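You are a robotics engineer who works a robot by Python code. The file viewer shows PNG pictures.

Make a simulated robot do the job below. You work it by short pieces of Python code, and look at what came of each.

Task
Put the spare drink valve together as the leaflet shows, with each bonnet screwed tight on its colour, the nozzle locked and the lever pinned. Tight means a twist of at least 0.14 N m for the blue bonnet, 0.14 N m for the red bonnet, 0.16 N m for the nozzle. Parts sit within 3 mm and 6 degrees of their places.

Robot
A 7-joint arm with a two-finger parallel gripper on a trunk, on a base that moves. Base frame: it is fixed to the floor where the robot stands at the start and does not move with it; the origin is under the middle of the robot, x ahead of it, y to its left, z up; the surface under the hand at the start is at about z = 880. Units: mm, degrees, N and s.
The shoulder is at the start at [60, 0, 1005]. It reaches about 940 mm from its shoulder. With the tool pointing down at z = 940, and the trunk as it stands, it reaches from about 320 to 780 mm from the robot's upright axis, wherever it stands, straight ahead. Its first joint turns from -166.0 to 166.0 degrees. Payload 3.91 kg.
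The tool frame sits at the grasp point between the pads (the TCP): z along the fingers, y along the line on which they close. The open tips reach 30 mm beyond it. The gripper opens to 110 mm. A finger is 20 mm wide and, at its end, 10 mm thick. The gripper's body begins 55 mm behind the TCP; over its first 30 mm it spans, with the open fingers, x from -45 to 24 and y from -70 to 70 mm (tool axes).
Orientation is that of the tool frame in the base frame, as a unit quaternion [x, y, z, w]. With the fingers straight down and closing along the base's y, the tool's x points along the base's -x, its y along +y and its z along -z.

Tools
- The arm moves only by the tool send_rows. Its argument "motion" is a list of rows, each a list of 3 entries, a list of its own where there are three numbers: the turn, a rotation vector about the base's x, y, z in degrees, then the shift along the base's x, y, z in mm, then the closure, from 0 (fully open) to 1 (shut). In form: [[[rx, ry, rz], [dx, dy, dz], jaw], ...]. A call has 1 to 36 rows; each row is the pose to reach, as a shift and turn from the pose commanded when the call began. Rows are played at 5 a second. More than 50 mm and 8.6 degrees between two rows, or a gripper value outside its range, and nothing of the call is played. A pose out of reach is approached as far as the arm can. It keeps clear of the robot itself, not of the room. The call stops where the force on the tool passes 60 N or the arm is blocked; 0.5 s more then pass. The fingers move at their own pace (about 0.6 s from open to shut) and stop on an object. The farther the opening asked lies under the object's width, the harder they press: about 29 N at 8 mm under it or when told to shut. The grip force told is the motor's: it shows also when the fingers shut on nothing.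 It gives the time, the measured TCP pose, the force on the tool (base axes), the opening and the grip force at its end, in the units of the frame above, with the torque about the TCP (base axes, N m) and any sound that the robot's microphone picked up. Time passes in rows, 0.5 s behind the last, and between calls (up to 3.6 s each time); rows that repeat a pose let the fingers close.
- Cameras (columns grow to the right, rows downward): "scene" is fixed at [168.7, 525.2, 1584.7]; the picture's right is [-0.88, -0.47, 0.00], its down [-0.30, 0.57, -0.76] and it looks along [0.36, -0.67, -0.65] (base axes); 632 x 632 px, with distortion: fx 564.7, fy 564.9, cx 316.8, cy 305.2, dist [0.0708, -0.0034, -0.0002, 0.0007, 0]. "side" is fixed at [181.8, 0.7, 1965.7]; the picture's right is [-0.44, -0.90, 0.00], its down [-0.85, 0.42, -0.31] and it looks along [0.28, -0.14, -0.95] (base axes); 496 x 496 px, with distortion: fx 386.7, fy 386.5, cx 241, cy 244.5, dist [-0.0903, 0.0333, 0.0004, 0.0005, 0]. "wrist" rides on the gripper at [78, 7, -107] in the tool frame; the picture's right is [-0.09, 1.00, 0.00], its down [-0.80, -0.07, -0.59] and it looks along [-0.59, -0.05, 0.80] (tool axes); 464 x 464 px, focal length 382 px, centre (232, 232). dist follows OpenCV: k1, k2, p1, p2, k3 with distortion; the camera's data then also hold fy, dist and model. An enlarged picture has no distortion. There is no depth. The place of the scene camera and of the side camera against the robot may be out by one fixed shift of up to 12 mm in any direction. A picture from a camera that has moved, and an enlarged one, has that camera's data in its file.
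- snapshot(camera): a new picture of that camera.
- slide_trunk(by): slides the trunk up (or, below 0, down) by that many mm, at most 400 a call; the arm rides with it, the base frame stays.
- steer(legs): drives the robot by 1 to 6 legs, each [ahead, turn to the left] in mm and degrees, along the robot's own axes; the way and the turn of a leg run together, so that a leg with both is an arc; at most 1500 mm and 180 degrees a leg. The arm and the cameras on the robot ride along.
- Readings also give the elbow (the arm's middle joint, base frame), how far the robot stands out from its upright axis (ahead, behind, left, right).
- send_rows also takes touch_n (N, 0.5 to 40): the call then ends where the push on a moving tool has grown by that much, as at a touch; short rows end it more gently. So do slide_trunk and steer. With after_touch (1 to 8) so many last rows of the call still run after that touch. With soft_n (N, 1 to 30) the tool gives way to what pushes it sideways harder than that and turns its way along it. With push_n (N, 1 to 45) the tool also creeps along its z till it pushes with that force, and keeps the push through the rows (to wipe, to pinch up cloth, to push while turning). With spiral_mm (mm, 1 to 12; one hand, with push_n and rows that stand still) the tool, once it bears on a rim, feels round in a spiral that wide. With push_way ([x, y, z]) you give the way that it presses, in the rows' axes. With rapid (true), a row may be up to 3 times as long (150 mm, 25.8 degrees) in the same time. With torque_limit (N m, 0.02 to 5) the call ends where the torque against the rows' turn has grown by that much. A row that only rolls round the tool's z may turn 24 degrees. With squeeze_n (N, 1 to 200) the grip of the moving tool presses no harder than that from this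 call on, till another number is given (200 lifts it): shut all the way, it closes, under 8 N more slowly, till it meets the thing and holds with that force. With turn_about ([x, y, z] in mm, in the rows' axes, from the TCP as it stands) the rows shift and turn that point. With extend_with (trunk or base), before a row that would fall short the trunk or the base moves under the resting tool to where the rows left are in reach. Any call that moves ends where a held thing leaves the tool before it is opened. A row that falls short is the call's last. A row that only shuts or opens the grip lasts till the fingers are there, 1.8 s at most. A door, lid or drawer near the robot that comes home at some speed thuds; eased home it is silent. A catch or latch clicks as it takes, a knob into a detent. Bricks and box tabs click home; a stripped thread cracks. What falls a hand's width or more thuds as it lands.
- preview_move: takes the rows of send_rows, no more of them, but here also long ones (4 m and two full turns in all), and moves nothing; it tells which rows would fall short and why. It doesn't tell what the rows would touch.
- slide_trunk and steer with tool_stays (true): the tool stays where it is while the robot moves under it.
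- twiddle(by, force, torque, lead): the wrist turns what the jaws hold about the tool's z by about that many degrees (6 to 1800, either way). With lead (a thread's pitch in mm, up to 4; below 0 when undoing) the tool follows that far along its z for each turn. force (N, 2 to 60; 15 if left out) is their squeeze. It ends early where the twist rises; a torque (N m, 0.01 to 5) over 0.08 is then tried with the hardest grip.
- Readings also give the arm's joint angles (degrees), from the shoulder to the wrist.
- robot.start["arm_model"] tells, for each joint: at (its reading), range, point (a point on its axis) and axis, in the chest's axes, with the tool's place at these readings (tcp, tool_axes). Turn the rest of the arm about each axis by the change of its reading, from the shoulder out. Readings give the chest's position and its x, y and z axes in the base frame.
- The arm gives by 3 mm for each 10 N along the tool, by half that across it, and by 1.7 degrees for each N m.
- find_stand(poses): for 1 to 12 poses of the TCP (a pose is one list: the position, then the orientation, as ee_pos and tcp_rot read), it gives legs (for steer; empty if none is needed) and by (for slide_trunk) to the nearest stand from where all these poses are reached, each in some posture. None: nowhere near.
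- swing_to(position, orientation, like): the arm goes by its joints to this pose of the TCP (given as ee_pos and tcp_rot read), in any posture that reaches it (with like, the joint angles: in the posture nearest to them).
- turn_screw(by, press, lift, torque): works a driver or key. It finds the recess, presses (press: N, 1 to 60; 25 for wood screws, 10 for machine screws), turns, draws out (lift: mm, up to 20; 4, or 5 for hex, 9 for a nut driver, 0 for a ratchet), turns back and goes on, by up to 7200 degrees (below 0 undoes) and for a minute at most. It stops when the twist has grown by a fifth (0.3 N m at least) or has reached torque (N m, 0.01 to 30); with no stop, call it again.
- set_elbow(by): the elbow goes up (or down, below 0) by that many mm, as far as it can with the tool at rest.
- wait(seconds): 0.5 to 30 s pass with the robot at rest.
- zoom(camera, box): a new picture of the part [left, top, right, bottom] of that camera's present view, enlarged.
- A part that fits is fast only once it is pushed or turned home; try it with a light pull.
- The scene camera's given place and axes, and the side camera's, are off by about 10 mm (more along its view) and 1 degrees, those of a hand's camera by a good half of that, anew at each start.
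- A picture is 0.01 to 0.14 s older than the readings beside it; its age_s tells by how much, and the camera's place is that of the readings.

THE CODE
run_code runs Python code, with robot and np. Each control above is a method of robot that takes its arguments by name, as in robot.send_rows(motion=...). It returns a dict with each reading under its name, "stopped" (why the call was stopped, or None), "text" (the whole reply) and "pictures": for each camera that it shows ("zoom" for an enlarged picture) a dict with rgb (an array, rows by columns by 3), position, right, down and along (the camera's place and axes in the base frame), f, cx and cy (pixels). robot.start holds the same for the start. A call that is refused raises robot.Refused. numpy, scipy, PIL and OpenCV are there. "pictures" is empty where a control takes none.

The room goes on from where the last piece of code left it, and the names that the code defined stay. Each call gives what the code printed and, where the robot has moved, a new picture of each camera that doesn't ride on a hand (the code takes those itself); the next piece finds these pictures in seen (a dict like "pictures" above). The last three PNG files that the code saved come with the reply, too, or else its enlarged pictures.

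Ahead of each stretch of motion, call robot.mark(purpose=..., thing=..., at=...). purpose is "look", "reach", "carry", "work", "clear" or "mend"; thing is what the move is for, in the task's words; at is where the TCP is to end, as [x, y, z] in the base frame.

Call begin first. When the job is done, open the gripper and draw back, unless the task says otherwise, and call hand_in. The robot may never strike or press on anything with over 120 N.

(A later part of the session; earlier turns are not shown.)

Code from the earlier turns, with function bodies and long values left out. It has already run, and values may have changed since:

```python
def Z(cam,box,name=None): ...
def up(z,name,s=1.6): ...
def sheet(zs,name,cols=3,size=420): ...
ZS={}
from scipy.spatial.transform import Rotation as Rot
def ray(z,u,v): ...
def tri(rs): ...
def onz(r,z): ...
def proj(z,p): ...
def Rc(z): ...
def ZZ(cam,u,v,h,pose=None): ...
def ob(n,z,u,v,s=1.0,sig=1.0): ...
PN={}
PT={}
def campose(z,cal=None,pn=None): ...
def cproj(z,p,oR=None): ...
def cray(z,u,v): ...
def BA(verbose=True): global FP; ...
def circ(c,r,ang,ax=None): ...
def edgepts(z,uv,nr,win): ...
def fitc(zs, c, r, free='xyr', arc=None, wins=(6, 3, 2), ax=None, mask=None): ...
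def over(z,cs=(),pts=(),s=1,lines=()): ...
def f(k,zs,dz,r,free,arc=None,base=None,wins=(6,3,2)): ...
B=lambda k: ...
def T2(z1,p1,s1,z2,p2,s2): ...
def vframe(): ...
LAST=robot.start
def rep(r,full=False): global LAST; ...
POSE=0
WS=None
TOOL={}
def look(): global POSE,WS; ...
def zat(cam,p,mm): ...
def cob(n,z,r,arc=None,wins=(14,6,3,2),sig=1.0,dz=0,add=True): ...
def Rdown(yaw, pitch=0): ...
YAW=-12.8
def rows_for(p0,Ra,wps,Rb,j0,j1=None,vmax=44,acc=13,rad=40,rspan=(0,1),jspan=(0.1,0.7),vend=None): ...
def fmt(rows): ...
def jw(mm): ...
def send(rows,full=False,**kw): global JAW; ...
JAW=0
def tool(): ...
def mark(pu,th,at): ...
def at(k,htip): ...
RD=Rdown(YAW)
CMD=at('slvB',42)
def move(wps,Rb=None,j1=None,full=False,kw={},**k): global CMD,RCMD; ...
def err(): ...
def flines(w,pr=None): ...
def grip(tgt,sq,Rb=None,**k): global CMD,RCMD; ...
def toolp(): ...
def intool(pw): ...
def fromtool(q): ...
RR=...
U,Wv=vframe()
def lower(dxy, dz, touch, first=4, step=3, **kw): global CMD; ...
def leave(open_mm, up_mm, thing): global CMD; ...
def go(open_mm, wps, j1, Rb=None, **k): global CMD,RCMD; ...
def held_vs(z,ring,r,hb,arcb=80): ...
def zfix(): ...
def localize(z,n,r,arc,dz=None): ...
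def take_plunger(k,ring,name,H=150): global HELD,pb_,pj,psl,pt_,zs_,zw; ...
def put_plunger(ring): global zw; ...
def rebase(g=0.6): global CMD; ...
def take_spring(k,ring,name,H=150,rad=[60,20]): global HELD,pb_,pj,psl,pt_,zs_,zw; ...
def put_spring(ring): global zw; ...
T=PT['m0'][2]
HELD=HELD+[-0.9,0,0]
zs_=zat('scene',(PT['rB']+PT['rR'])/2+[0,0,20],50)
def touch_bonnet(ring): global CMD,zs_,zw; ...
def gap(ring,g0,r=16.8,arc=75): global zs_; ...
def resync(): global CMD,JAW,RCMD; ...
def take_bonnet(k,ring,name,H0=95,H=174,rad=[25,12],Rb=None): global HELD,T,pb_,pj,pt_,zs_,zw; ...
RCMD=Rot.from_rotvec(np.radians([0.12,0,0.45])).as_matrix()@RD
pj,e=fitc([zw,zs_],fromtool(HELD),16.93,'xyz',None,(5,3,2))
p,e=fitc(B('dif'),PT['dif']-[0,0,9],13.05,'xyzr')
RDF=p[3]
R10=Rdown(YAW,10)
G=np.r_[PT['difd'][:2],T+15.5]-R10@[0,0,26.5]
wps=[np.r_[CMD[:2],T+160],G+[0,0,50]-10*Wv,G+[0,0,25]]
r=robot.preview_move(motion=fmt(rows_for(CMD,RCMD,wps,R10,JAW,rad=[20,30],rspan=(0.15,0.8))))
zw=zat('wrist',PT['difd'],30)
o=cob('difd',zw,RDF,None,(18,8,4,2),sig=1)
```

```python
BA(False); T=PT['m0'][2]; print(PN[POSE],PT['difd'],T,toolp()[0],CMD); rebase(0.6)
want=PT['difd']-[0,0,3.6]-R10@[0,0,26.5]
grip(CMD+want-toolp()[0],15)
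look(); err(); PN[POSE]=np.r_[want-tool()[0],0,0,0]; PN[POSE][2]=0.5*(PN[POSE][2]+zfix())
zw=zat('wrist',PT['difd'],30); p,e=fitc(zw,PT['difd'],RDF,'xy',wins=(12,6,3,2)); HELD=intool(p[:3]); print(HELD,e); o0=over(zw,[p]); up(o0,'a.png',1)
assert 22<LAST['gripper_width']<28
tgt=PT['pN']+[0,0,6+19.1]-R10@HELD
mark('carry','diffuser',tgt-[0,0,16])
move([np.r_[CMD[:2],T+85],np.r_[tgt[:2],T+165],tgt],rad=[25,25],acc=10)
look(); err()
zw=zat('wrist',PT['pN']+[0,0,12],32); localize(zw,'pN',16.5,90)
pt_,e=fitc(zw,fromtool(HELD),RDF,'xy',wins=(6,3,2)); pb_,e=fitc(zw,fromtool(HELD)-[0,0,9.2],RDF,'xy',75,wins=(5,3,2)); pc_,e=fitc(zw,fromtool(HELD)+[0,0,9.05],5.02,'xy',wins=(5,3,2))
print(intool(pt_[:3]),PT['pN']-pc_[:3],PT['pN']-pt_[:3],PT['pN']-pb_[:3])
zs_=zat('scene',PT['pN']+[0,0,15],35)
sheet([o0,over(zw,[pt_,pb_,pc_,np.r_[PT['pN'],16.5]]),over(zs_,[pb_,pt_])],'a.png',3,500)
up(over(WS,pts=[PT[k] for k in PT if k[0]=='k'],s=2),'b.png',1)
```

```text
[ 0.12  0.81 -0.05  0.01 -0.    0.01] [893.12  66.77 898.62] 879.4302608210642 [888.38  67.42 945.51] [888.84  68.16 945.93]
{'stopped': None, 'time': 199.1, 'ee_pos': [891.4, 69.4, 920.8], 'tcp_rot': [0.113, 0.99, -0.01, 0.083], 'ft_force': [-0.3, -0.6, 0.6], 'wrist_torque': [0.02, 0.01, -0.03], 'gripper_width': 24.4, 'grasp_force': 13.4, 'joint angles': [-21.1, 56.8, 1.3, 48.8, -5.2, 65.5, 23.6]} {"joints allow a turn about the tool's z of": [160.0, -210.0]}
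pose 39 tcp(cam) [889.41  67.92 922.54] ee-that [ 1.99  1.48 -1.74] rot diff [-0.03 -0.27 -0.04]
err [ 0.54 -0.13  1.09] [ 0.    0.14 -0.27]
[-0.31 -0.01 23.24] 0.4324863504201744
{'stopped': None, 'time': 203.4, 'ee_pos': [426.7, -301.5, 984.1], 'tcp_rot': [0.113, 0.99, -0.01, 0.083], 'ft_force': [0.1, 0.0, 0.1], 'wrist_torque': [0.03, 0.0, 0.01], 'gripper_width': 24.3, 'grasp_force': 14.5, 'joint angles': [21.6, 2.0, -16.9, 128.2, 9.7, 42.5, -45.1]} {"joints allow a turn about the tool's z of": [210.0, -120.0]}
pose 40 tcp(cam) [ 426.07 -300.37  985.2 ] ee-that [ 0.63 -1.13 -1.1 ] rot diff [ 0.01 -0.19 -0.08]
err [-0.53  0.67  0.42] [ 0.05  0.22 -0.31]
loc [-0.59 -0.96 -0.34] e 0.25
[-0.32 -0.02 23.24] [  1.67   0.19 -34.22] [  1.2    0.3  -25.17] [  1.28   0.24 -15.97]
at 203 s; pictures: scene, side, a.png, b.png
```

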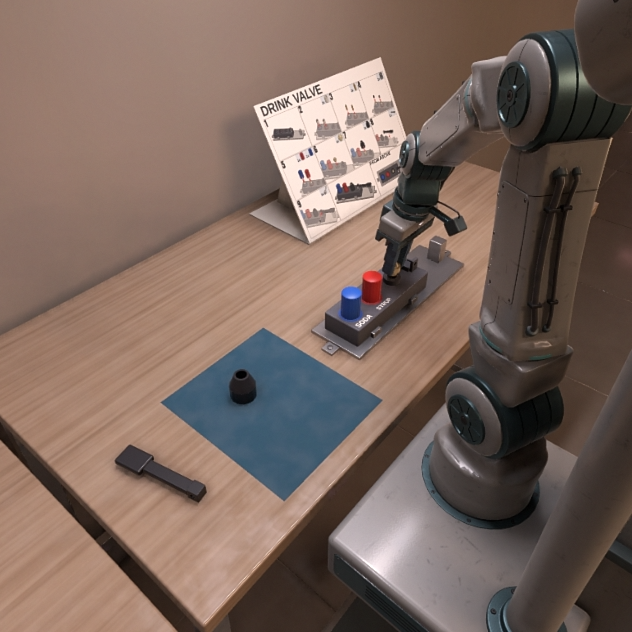

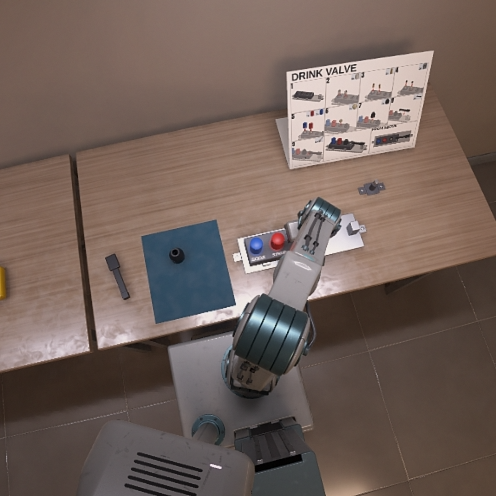

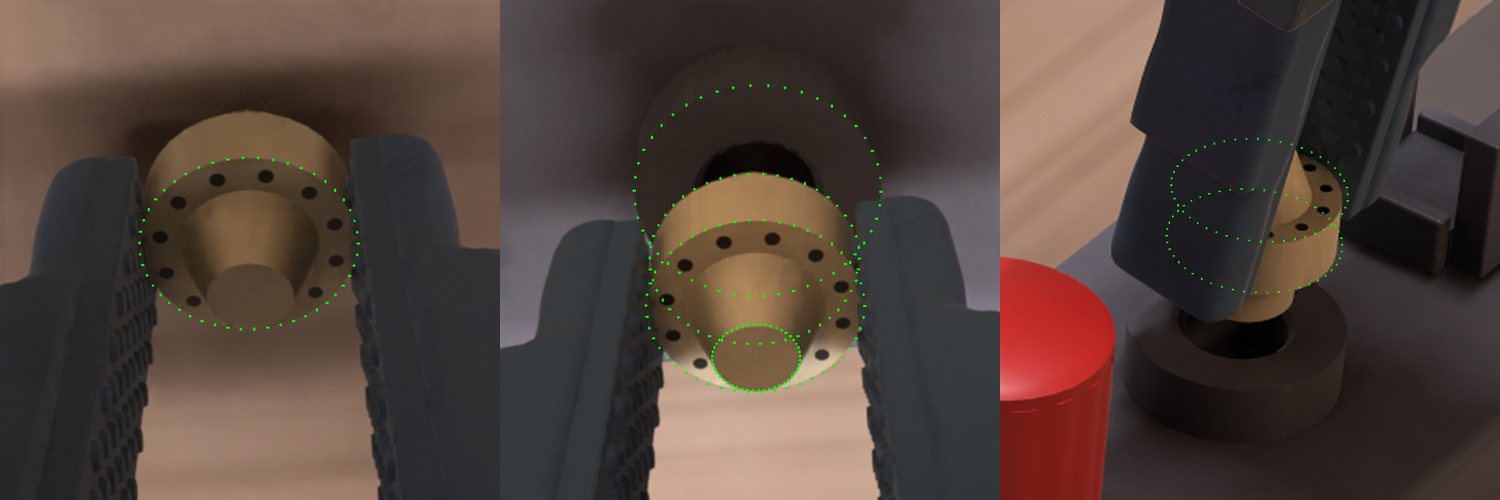

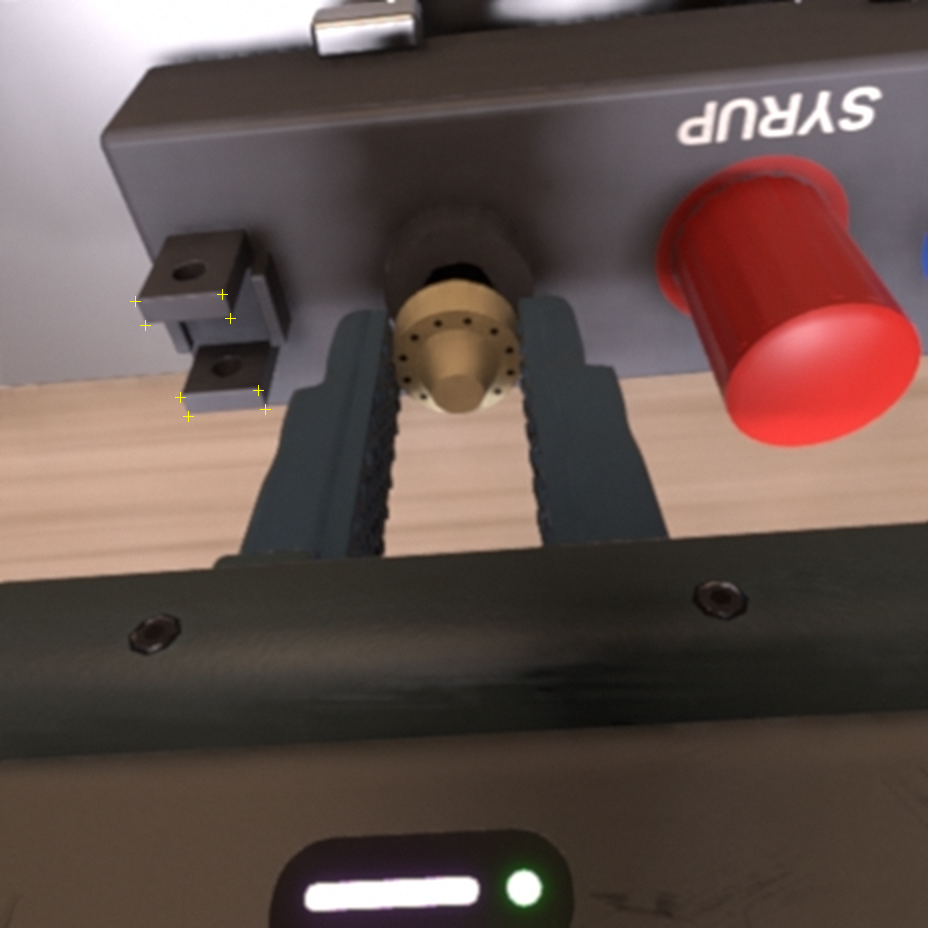

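```python
zk=zat('wrist',(PT['cN']+PT['cF'])/2,26); zr=zat('wrist',PT['rR'],28)
pr,e=fitc(zr,PT['rR'],RR,'xy',80,(12,6,3,2)); print('red ring',pr[:3]-PT['rR'],e)
pbo,e=fitc(zw,PT['pN']-[0,0,0.85],7.88,'xy',60,(6,3,2)); print('bore',pbo[:3]-PT['pN'],e)
pj,e=fitc(zs_,pb_[:3],RDF,'xz',[(5,90)],(4,2)); print('scene disc',PT['pN']-pj[:3])
def gam(z,g=0.6): return dict(z,rgb=(255*(z['rgb']/255.)**g).astype('uint8'))
sheet([over(gam(zk),pts=[PT[k] for k in PT if k[0]=='k' or k in('cN','cF')],s=1.5),over(gam(zw),[pbo,np.r_[PT['pN'],16.5]],s=1.5)],'a.png',2,696)
```

```text
red ring [-0.13 -0.13  0.  ] 0.017392189943376282
bore [-0.1  -0.02 -0.85] 0.18495650435375136
scene disc [  0.44   0.24 -15.29]
at 203 s; pictures: a.png
```

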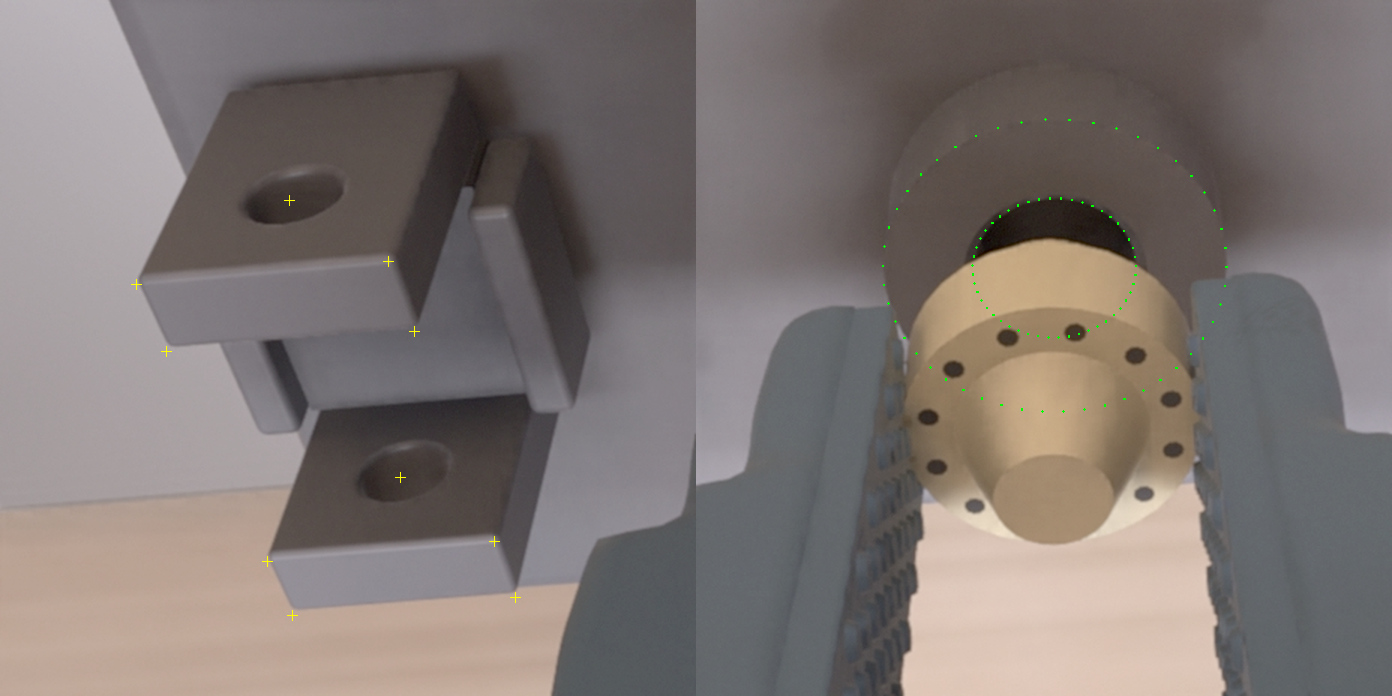

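```python
for n,u,v in [('cN',294,195),('cF',404.5,470.5),('kN2',138,277),('kN1',395,258),('kN3',169,347),('kN4',416,326),('kF2',269,554),('kF1',497,538),('kF3',295,609),('kF4',516,592)]: ob(n,zk,u,v,1.5,2 if n[0]=='k' else 1)
cob('rR',zr,RR,80,(4,2),0.8); cob('pN',zw,16.5,90,(3,2),1.5)
lower(np.array([0.75,0.35]),16.2,4,first=4,step=3)
look(); err()
zw=zat('wrist',PT['pN']+[0,0,5],32); zr=zat('wrist',PT['rR'],28); localize(zr,'rR',RR,80)
p,e=fitc(zw,PT['pN']+[0,0,9.2],RDF,'z',wins=(8,4,2)); print('disc top over boss',p[2]-PT['pN'][2],fromtool(HELD)-PT['pN'])
zs_=zat('scene',PT['pN']+[0,0,10],35)
sheet([over(zw,[p]),over(zs_,[p])],'a.png',2,600)
```

```text
rR shift [-0.11 -0.12] e 0.13
pN shift [-0. -0.] e 0.27
{'stopped': "stopped in row 5: the force on the tool changed by as much as was asked; the commanded pose now lies on the row's line, as far along as the tool got", 'time': 204.9, 'ee_pos': [427.0, -300.7, 978.4], 'tcp_rot': [0.113, 0.99, -0.01, 0.083], 'ft_force': [0.2, -1.2, 0.3], 'wrist_torque': [-0.02, 0.0, 0.04], 'gripper_width': 24.3, 'grasp_force': 13.3, 'joint angles': [21.5, 2.7, -16.8, 128.7, 10.1, 41.4, -45.3]} {"joints allow a turn about the tool's z of": [220.0, -120.0], 'stopped in row 5': "the force on the tool changed by as much as was asked; the commanded pose now lies on the row's line, as far along as the tool got"}
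time: 204.9
ee_pos: [427.0, -300.7, 978.4]
tcp_rot: [0.113, 0.99, -0.01, 0.083]
ft_force: [0.2, -1.2, 0.3]
wrist_torque: [-0.02, 0.0, 0.04]
gripper_width: 24.3
grasp_force: 13.3
joint angles: [21.5, 2.7, -16.8, 128.7, 10.1, 41.4, -45.3]
elbow: [218.6, -66.7, 1382.2]
joints allow a turn about the tool's z of: [220.0, -120.0]
trunk travel left (down, up): [-450.0, 160.0]
robot x, y, heading: [116.3, -13.9, -12.8]
stands out: [399.0, 258.0, 258.0, 270.0]
chest position: [119.5, -13.1, 1005.7]
chest axes: [[0.9746, -0.2241, 0.0001], [0.2241, 0.9746, 0.0], [-0.0001, 0.0, 1.0]]
stopped in row 5: the force on the tool changed by as much as was asked; the commanded pose now lies on the row's line, as far along as the tool got
pose 41 tcp(cam) [ 426.69 -300.5   978.12] ee-that [ 0.31 -0.2   0.28] rot diff [-0.07 -0.18 -0.01]
err [-0.66  0.2   9.55] [-0.04  0.23 -0.24]
loc [ 1.87  0.59 -2.66] e 0.30
disc top over boss 9.251008910306041 [ 1.86  1.11 15.77]
at 205 s; pictures: scene, side, a.png
```

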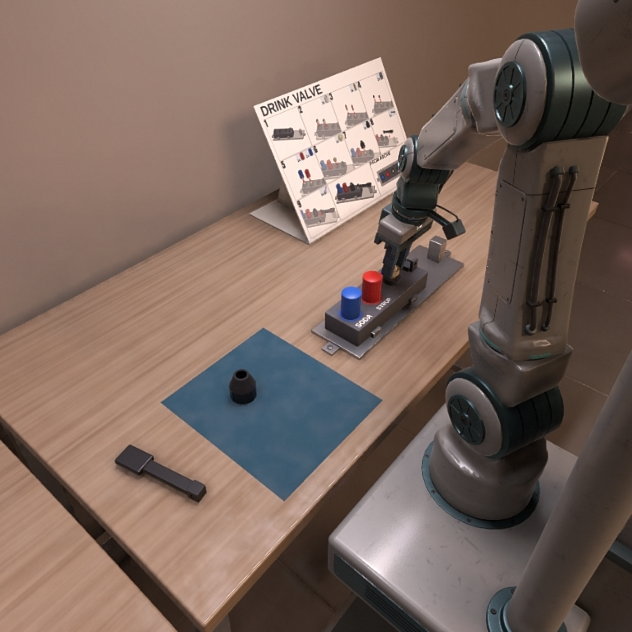

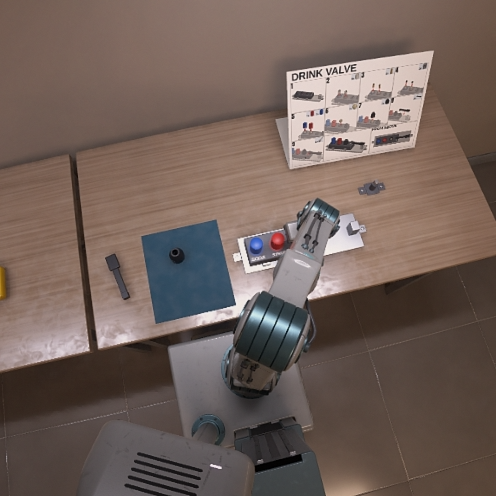

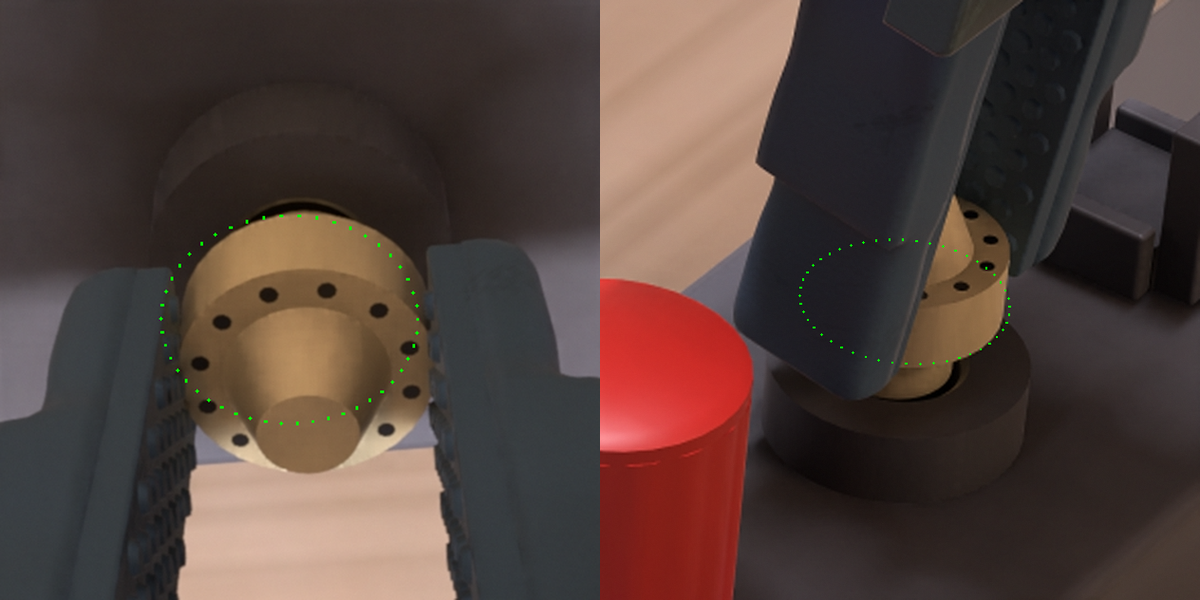

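```python
CMD[2]=978.0
localize(zr,'rR',RR,80)
pbo,e=fitc(zw,PT['pN'],16.5,'xy',80,(6,3,2)); print('boss',pbo[:3]-PT['pN'],e)
pt_,e=fitc(zw,fromtool(HELD),RDF,'xy',wins=(6,3,2)); pb_,e=fitc(zw,fromtool(HELD)-[0,0,9.2],RDF,'xy',75,wins=(5,3,2)); pc_,e=fitc(zw,fromtool(HELD)+[0,0,9.05],5.02,'xy',wins=(5,3,2))
print(intool(pt_[:3]),PT['pN']-pc_[:3],PT['pN']-pt_[:3],PT['pN']-pb_[:3])
zs2=zat('scene',PT['pN']+[0,0,6],20)
pj,e=fitc(zs2,pb_[:3],RDF,'xz',[(5,90)],(6,3,2)); print('scene disc',PT['pN']-pj[:3])
sheet([gam(zs2),over(gam(zs2),[pj,np.r_[pj[:3]-[0,0,9.3],7.5],np.r_[PT['pN']-[0,0,.85],7.88],np.r_[PT['pN'],16.5]],s=1.2)],'a.png',2,720)
```

```text
loc [0.23 0.11 0.17] e 0.03
boss [0.23 0.23 0.  ] 0.19858198565720253
[-0.32  0.02 23.24] [  0.24  -0.72 -27.65] [ -0.25  -0.65 -18.6 ] [-0.18 -0.63 -9.4 ]
scene disc [-0.67 -0.63 -8.87]
at 205 s; pictures: a.png
```

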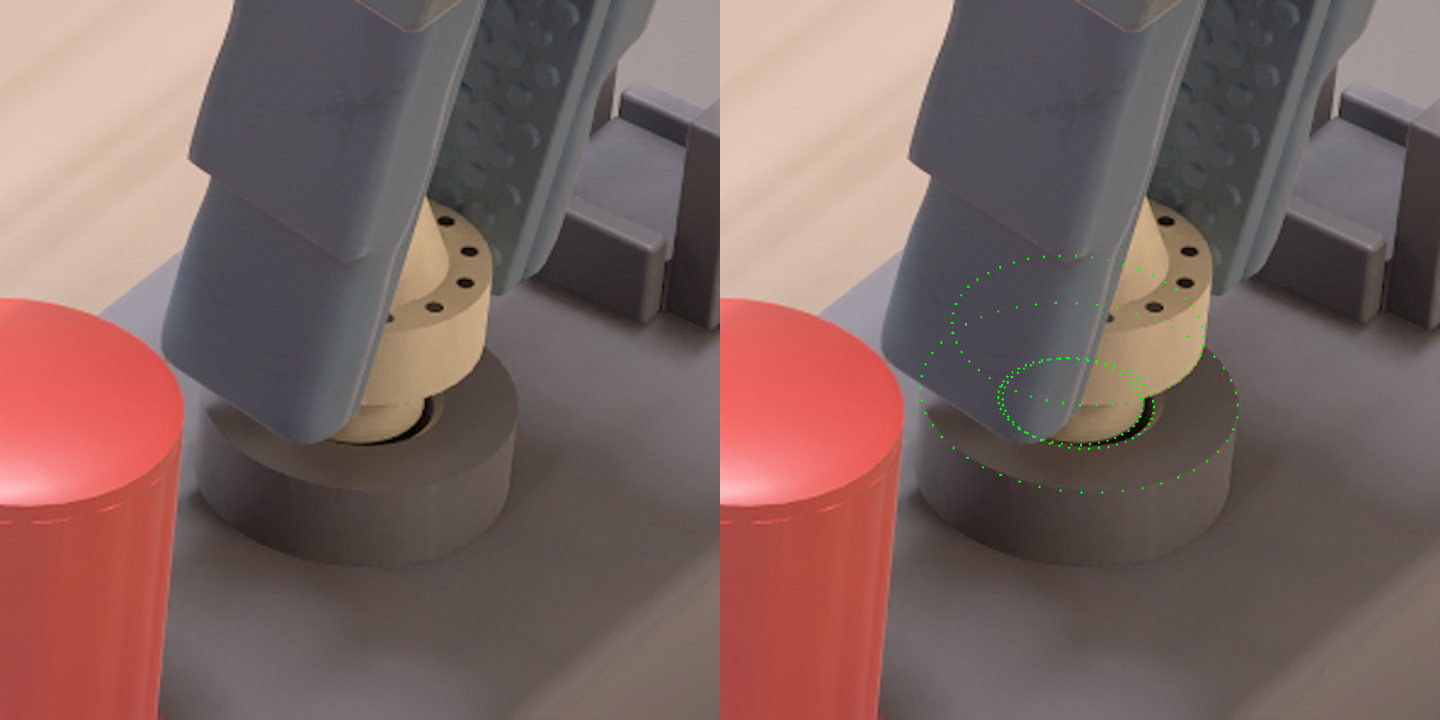

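```python
lower(np.array([-0.65,-0.6]),9.6,5,first=1.0,step=2.5)
look(); p,R,ee=TOOL[POSE]; CMD[2]=0.6*p[2]+0.4*ee[2]-0.3; err()
zw=zat('wrist',PT['pN']+[0,0,5],32); zr=zat('wrist',PT['rR'],28); localize(zr,'rR',RR,80)
p,e=fitc(zw,fromtool(HELD),RDF,'xy',wins=(8,4,2)); print('disc top over boss',p[:3]-PT['pN'],intool(p[:3]))
zs_=zat('scene',PT['pN']+[0,0,10],30)
sheet([over(zw,[p]),over(gam(zs_),[p])],'a.png',2,600)
```

```text
{'stopped': "stopped in row 7: the force on the tool changed by as much as was asked; the commanded pose now lies on the row's line, as far along as the tool got", 'time': 207.1, 'ee_pos': [425.5, -300.7, 970.7], 'tcp_rot': [0.113, 0.99, -0.01, 0.083], 'ft_force': [-0.5, 0.7, 0.3], 'wrist_torque': [0.0, 0.01, -0.03], 'gripper_width': 24.3, 'grasp_force': 14.4, 'joint angles': [21.7, 3.5, -16.9, 129.5, 10.9, 40.0, -46.3]} {"joints allow a turn about the tool's z of": [220.0, -120.0], 'heard': 'snap', 'stopped in row 7': "the force on the tool changed by as much as was asked; the commanded pose now lies on the row's line, as far along as the tool got"}
time: 207.1
ee_pos: [425.5, -300.7, 970.7]
tcp_rot: [0.113, 0.99, -0.01, 0.083]
ft_force: [-0.5, 0.7, 0.3]
wrist_torque: [0.0, 0.01, -0.03]
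gripper_width: 24.3
grasp_force: 14.4
joint angles: [21.7, 3.5, -16.9, 129.5, 10.9, 40.0, -46.3]
elbow: [218.6, -67.0, 1382.1]
joints allow a turn about the tool's z of: [220.0, -120.0]
trunk travel left (down, up): [-450.0, 160.0]
robot x, y, heading: [116.3, -13.9, -12.8]
stands out: [399.0, 258.0, 258.0, 271.0]
chest position: [119.5, -13.1, 1005.7]
chest axes: [[0.9746, -0.224, 0.0], [0.224, 0.9746, 0.0], [0.0, 0.0, 1.0]]
heard: snap
stopped in row 7: the force on the tool changed by as much as was asked; the commanded pose now lies on the row's line, as far along as the tool got
pose 42 tcp(cam) [ 426.75 -300.74  969.3 ] ee-that [-1.25  0.04  1.4 ] rot diff [-0.04 -0.18 -0.07]
err [ 0.06  0.55 -0.26] [-0.    0.23 -0.3 ]
loc [-0.52  0.25  0.62] e 0.22
disc top over boss [-0.51  0.58 10.23] [-0.25  0.03 23.23]
at 207 s; pictures: scene, side, a.png
```

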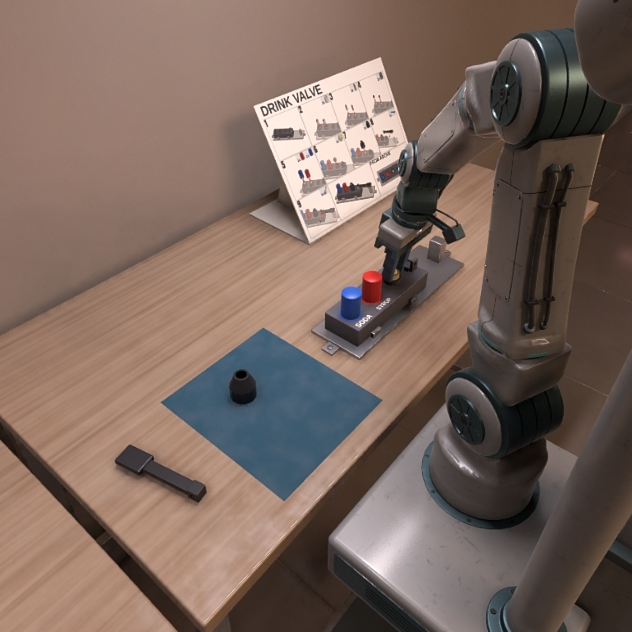

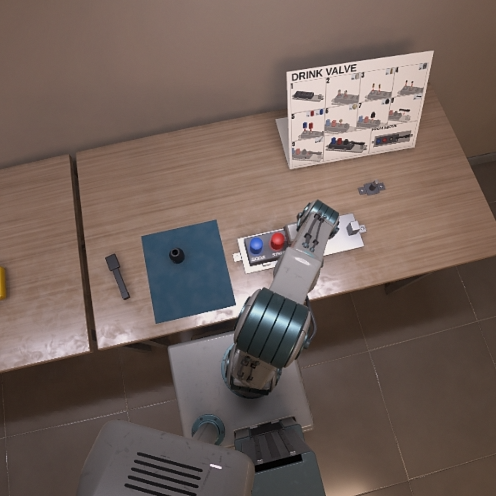

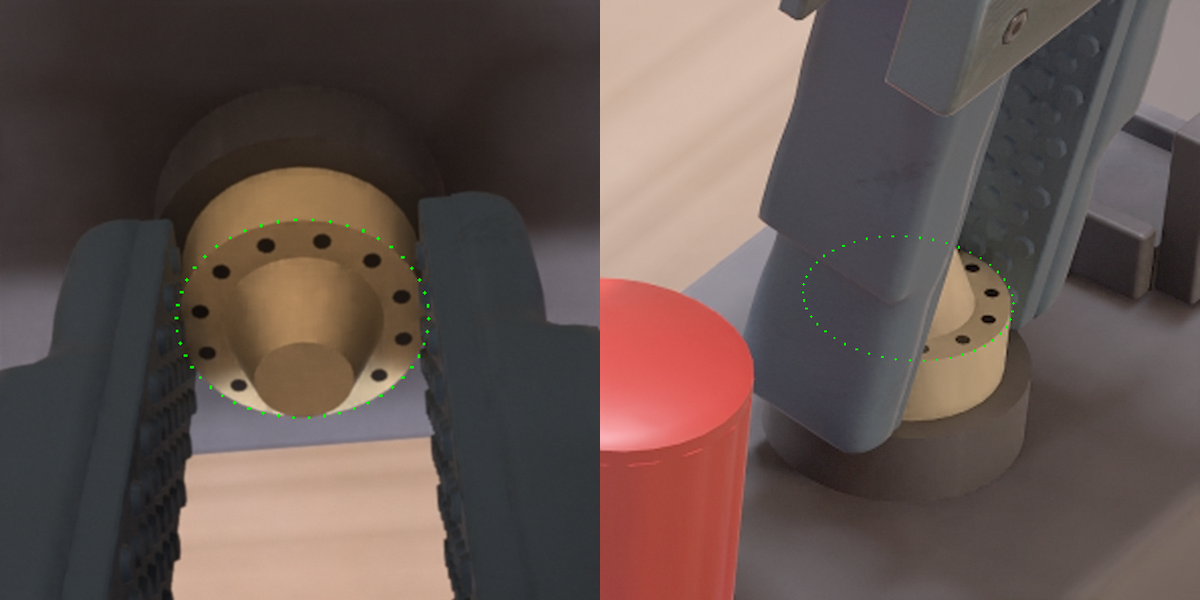

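```python
mark('work','diffuser',CMD+[0,0,1])
Z3=np.zeros(3)
r=send([(Z3,[0,0,0.6],JAW),(Z3,[0,0,1.2],JAW),(Z3,[0,0,1.2],JAW),(Z3,[0,0,1.2],JAW)]); CMD=CMD+[0,0,1.2]
zs2=zat('scene',PT['pN']+[0,0,10],30)
print(fitc(zs_,PT['pN']+[0,0,9.6],RDF,'z',[(10,110)],(6,3,2))[0][2]-PT['pN'][2],fitc(zs2,PT['pN']+[0,0,9.8],RDF,'z',[(10,110)],(8,3,2))[0][2]-PT['pN'][2])
sheet([gam(zs_),gam(zs2)],'a.png',2,600)
```

```text
{'stopped': None, 'time': 207.9, 'ee_pos': [425.6, -300.8, 970.7], 'tcp_rot': [0.113, 0.99, -0.01, 0.083], 'ft_force': [-1.0, -0.5, -3.6], 'wrist_torque': [-0.01, 0.01, 0.0], 'gripper_width': 24.3, 'grasp_force': 13.1, 'joint angles': [21.7, 3.5, -16.9, 129.4, 10.8, 40.1, -46.2]} {'mean force': [0.05, -0.13, -2.85], "joints allow a turn about the tool's z of": [220.0, -120.0]}
9.703296292760456 9.752773141232979
at 208 s; pictures: scene, side, a.png
```

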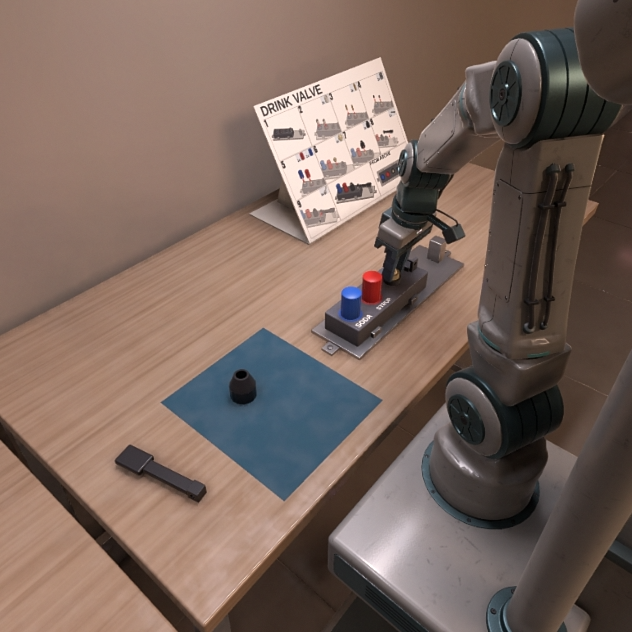

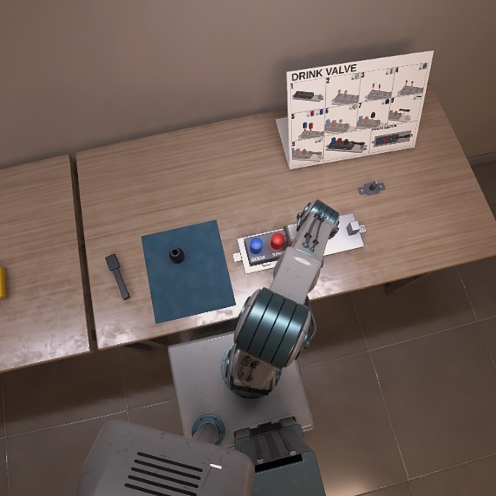

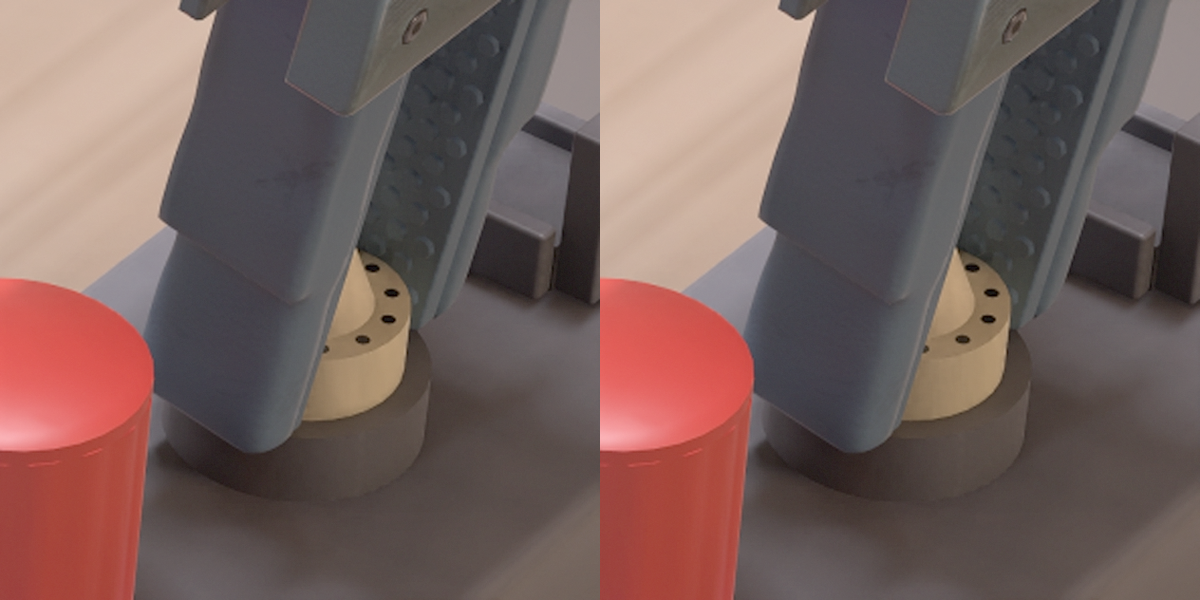

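```python
mark('clear','diffuser',CMD+[0,0,60])
send([(Z3,[0,0,-0.8],jw(38))]); CMD=CMD-[0,0,0.8]
mark('reach','nozzle',at('noz',10))
go(38,[np.r_[CMD[:2],T+168],at('noz',105),at('noz',52)],58,RD,rad=[22,40],rspan=(0.15,0.8),jspan=(0.25,0.8))
look(); err()
zw=zat('wrist',PT['noz']-[0,0,15],40); o=cob('noz',zw,8.87,None,(18,8,4,2),sig=1)
sheet([o,zat('scene',PT['pN']+[0,0,10],35),zat('side',PT['pN']+[0,0,10],35)],'b.png',3,500)
```

```text
{'stopped': None, 'time': 208.8, 'ee_pos': [425.7, -300.9, 971.1], 'tcp_rot': [0.113, 0.99, -0.01, 0.083], 'ft_force': [0.3, 0.1, 0.1], 'wrist_torque': [0.0, -0.01, 0.02], 'gripper_width': 38.4, 'grasp_force': 0.1, 'joint angles': [21.7, 3.5, -16.9, 129.4, 10.8, 40.1, -46.2]} {"joints allow a turn about the tool's z of": [220.0, -120.0]}
{'stopped': None, 'time': 212.1, 'ee_pos': [548.8, 29.0, 960.8], 'tcp_rot': [0.113, 0.994, -0.003, -0.003], 'ft_force': [-0.3, 0.2, 0.2], 'wrist_torque': [0.0, 0.01, -0.04], 'gripper_width': 58.4, 'grasp_force': 0.1, 'joint angles': [-6.0, 8.9, 16.8, 124.1, -3.6, 47.9, 25.1]} {"joints allow a turn about the tool's z of": [150.0, -260.0]}
pose 43 tcp(cam) [548.52  28.77 960.9 ] ee-that [ 0.28  0.23 -0.1 ] rot diff [ 0.15  0.05 -0.02]
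err [-0.01  0.19 -0.53] [-0.15  0.43 -0.19]
noz shift [-0.13 -0.13] e 0.38
at 212 s; pictures: scene, side, b.png
```

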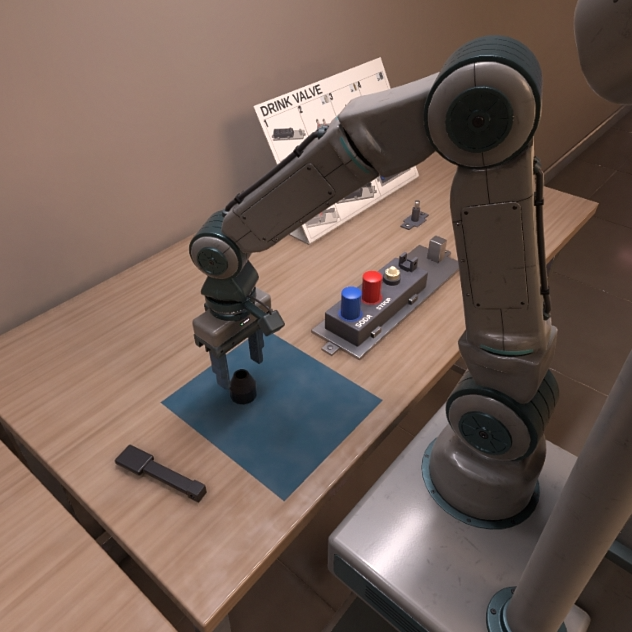

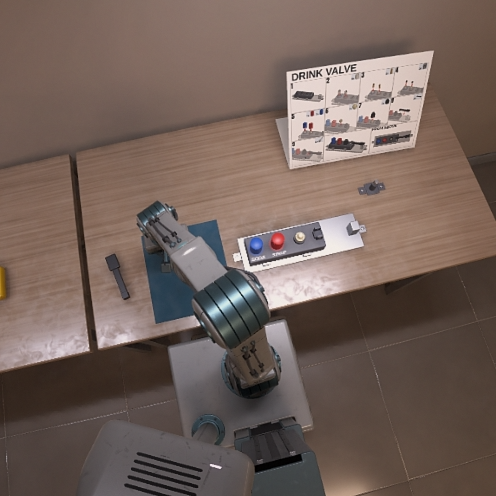

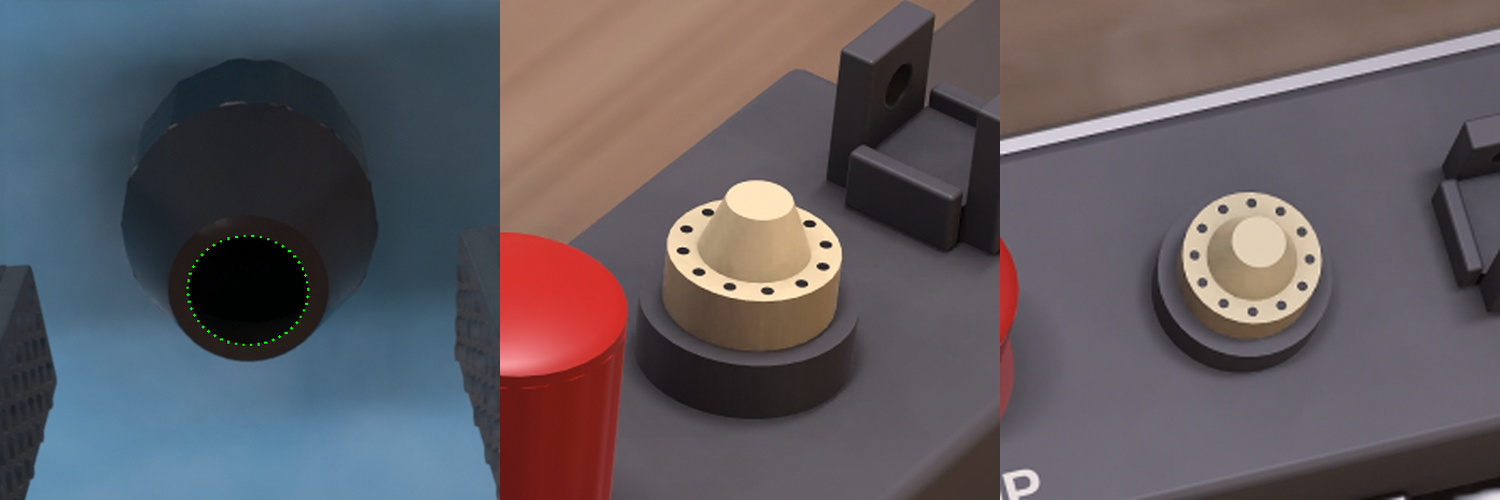

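```python
sd_=BA(False); T=PT['m0'][2]; print(PN[POSE],PT['noz'],T,toolp()[0],CMD); rebase(0.6)
RCMD=Rot.from_rotvec(np.radians([-0.18,0.33,-0.2])).as_matrix()@RD
want=np.r_[PT['noz'][:2],T+40]
grip(CMD+want-toolp()[0],20,RD)
look(); err(); PN[POSE]=np.r_[want-tool()[0],0,0,0]; PN[POSE][2]=0.5*(PN[POSE][2]+zfix())
zw=zat('wrist',PT['noz']-[0,0,15],40); p,e=fitc(zw,PT['noz'],8.87,'xy',wins=(12,6,3,2)); HELD=intool(p[:3]); print(HELD,e); o0=over(gam(zw),[p]); up(o0,'a.png',1)
assert 37<LAST['gripper_width']<44
tgt=PT['pN']+[0,0,6+46]-RD@HELD
mark('carry','nozzle',tgt-[0,0,13])
move([np.r_[CMD[:2],T+125],np.r_[tgt[:2]+25*Wv[:2],T+165],np.r_[tgt[:2],T+140],tgt],rad=[45,30,10],acc=10)
look(); err()
zw=zat('wrist',PT['pN']+[0,0,25],45); zr=zat('wrist',PT['rR'],28); localize(zr,'rR',RR,80)
pt_,e=fitc(zw,fromtool(HELD),8.87,'xy',wins=(6,3,2)); print(intool(pt_[:3]),PT['pN']-pt_[:3])
zs_=zat('scene',PT['pN']+[0,0,25],45); pj,e=fitc([zw,zs_],pt_[:3],8.87,'xyz',None,(6,3,2)); print(PT['pN']-pj[:3],intool(pj[:3]))
sheet([o0,over(gam(zw),[pt_,np.r_[PT['pN'],16.5]]),over(gam(zs_),[pj])],'a.png',3,500)
```

```text
[ 0.13  0.15  0.04  0.   -0.    0.  ] [548.58  28.6  925.34] 879.524503847111 [548.66  28.93 960.94] [548.53  28.58 961.43]
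{'stopped': None, 'time': 214.8, 'ee_pos': [548.6, 28.4, 920.9], 'tcp_rot': [0.109, 0.994, 0.0, 0.0], 'ft_force': [-0.2, -0.1, 0.2], 'wrist_torque': [0.03, -0.02, -0.01], 'gripper_width': 40.9, 'grasp_force': 17.2, 'joint angles': [-6.8, 13.0, 16.2, 127.1, -5.5, 40.5, 26.3]} {"joints allow a turn about the tool's z of": [160.0, -260.0]}
pose 44 tcp(cam) [548.88  29.33 919.76] ee-that [-0.28 -0.93  1.14] rot diff [ 0.2  -0.19  0.  ]
err [0.32 0.86 0.07] [ 0.2  -0.19  0.29]
[ 0.1   0.04 -5.47] 0.613449374044517
{'stopped': None, 'time': 218.5, 'ee_pos': [431.7, -300.7, 984.8], 'tcp_rot': [0.109, 0.994, 0.0, 0.0], 'ft_force': [0.3, 0.3, -0.5], 'wrist_torque': [0.03, 0.02, 0.0], 'gripper_width': 40.8, 'grasp_force': 17.4, 'joint angles': [23.4, 6.1, -11.7, 122.7, 1.6, 51.3, -36.5]} {"joints allow a turn about the tool's z of": [210.0, -140.0]}
pose 45 tcp(cam) [ 430.26 -302.12  984.61] ee-that [1.44 1.42 0.19] rot diff [ 0.09 -0.11  0.04]
err [-0.78 -0.13  1.18] [ 0.09 -0.11  0.33]
loc [ 0.59  0.51 -0.18] e 0.22
[ 0.11 -0.03 -5.47] [  0.22  -0.3  -53.  ]
[ -0.11  -0.22 -52.6 ] [-0.23 -0.04 -5.07]
at 218 s; pictures: scene, side, a.png
```

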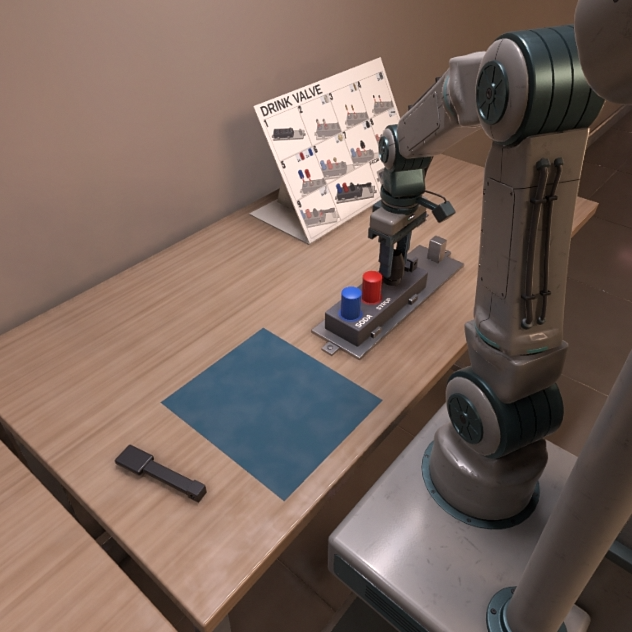

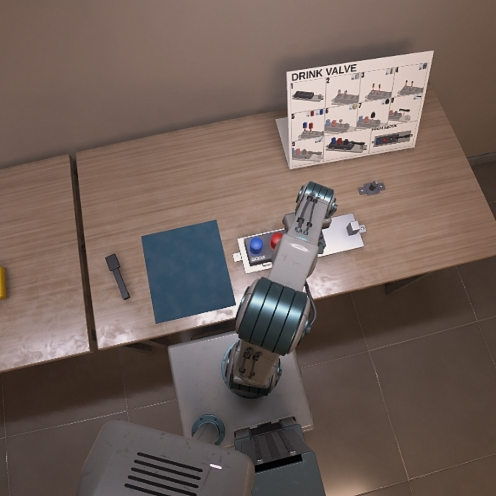

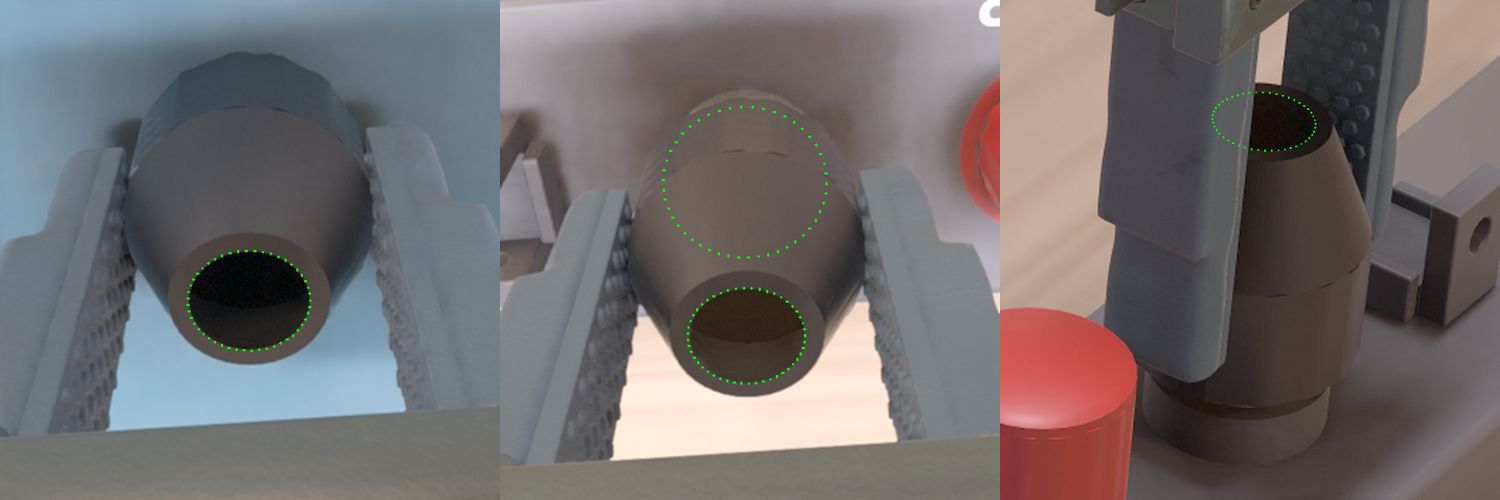

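```python
lower(np.array([0.0,-0.25]),16.5,4,first=4,step=2)
look(); p,R,ee=TOOL[POSE]; CMD[2]=0.6*p[2]+0.4*ee[2]-0.3; err()
def noz_state():
    global zw,zs_,pj
    zw=zat('wrist',PT['pN']+[0,0,20],45); zs_=zat('scene',PT['pN']+[0,0,15],45)
    pj,e=fitc(zs_,np.r_[PT['pN'][:2],fromtool(HELD)[2]-0.3],8.87,'z',None,(10,5,3,2)); print('nozzle bottom over body',pj[2]-45.9-PT['rR'][2],e)
    sheet([gam(zw),over(gam(zs_),[pj])],'a.png',2,640)
noz_state()
```

```text
{'stopped': "stopped in row 8: the force on the tool changed by as much as was asked; the commanded pose now lies on the row's line, as far along as the tool got", 'time': 220.6, 'ee_pos': [430.3, -301.5, 972.4], 'tcp_rot': [0.109, 0.994, 0.001, 0.0], 'ft_force': [0.1, 0.2, -0.3], 'wrist_torque': [0.05, -0.03, -0.05], 'gripper_width': 40.5, 'grasp_force': 17.7, 'joint angles': [23.5, 7.2, -11.7, 123.8, 2.0, 49.2, -36.9]} {"joints allow a turn about the tool's z of": [210.0, -140.0], 'stopped in row 8': "the force on the tool changed by as much as was asked; the commanded pose now lies on the row's line, as far along as the tool got"}
time: 220.6
ee_pos: [430.3, -301.5, 972.4]
tcp_rot: [0.109, 0.994, 0.001, 0.0]
ft_force: [0.1, 0.2, -0.3]
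wrist_torque: [0.05, -0.03, -0.05]
gripper_width: 40.5
grasp_force: 17.7
joint angles: [23.5, 7.2, -11.7, 123.8, 2.0, 49.2, -36.9]
elbow: [242.1, -83.6, 1377.2]
joints allow a turn about the tool's z of: [210.0, -140.0]
trunk travel left (down, up): [-450.0, 160.0]
robot x, y, heading: [116.3, -13.9, -12.8]
stands out: [427.0, 258.0, 258.0, 269.0]
chest position: [119.5, -13.1, 1005.7]
chest axes: [[0.9746, -0.224, 0.0], [0.224, 0.9746, 0.0], [0.0, 0.0, 1.0]]
stopped in row 8: the force on the tool changed by as much as was asked; the commanded pose now lies on the row's line, as far along as the tool got
pose 46 tcp(cam) [ 430.51 -301.5   971.95] ee-that [-0.21 -0.    0.45] rot diff [-0.05 -0.04 -0.06]
err [-0.53  0.74  0.12] [ 0.06 -0.06  0.22]
nozzle bottom over body 3.2186279321352913 0.06732164550109584
at 221 s; pictures: scene, side, a.png
```

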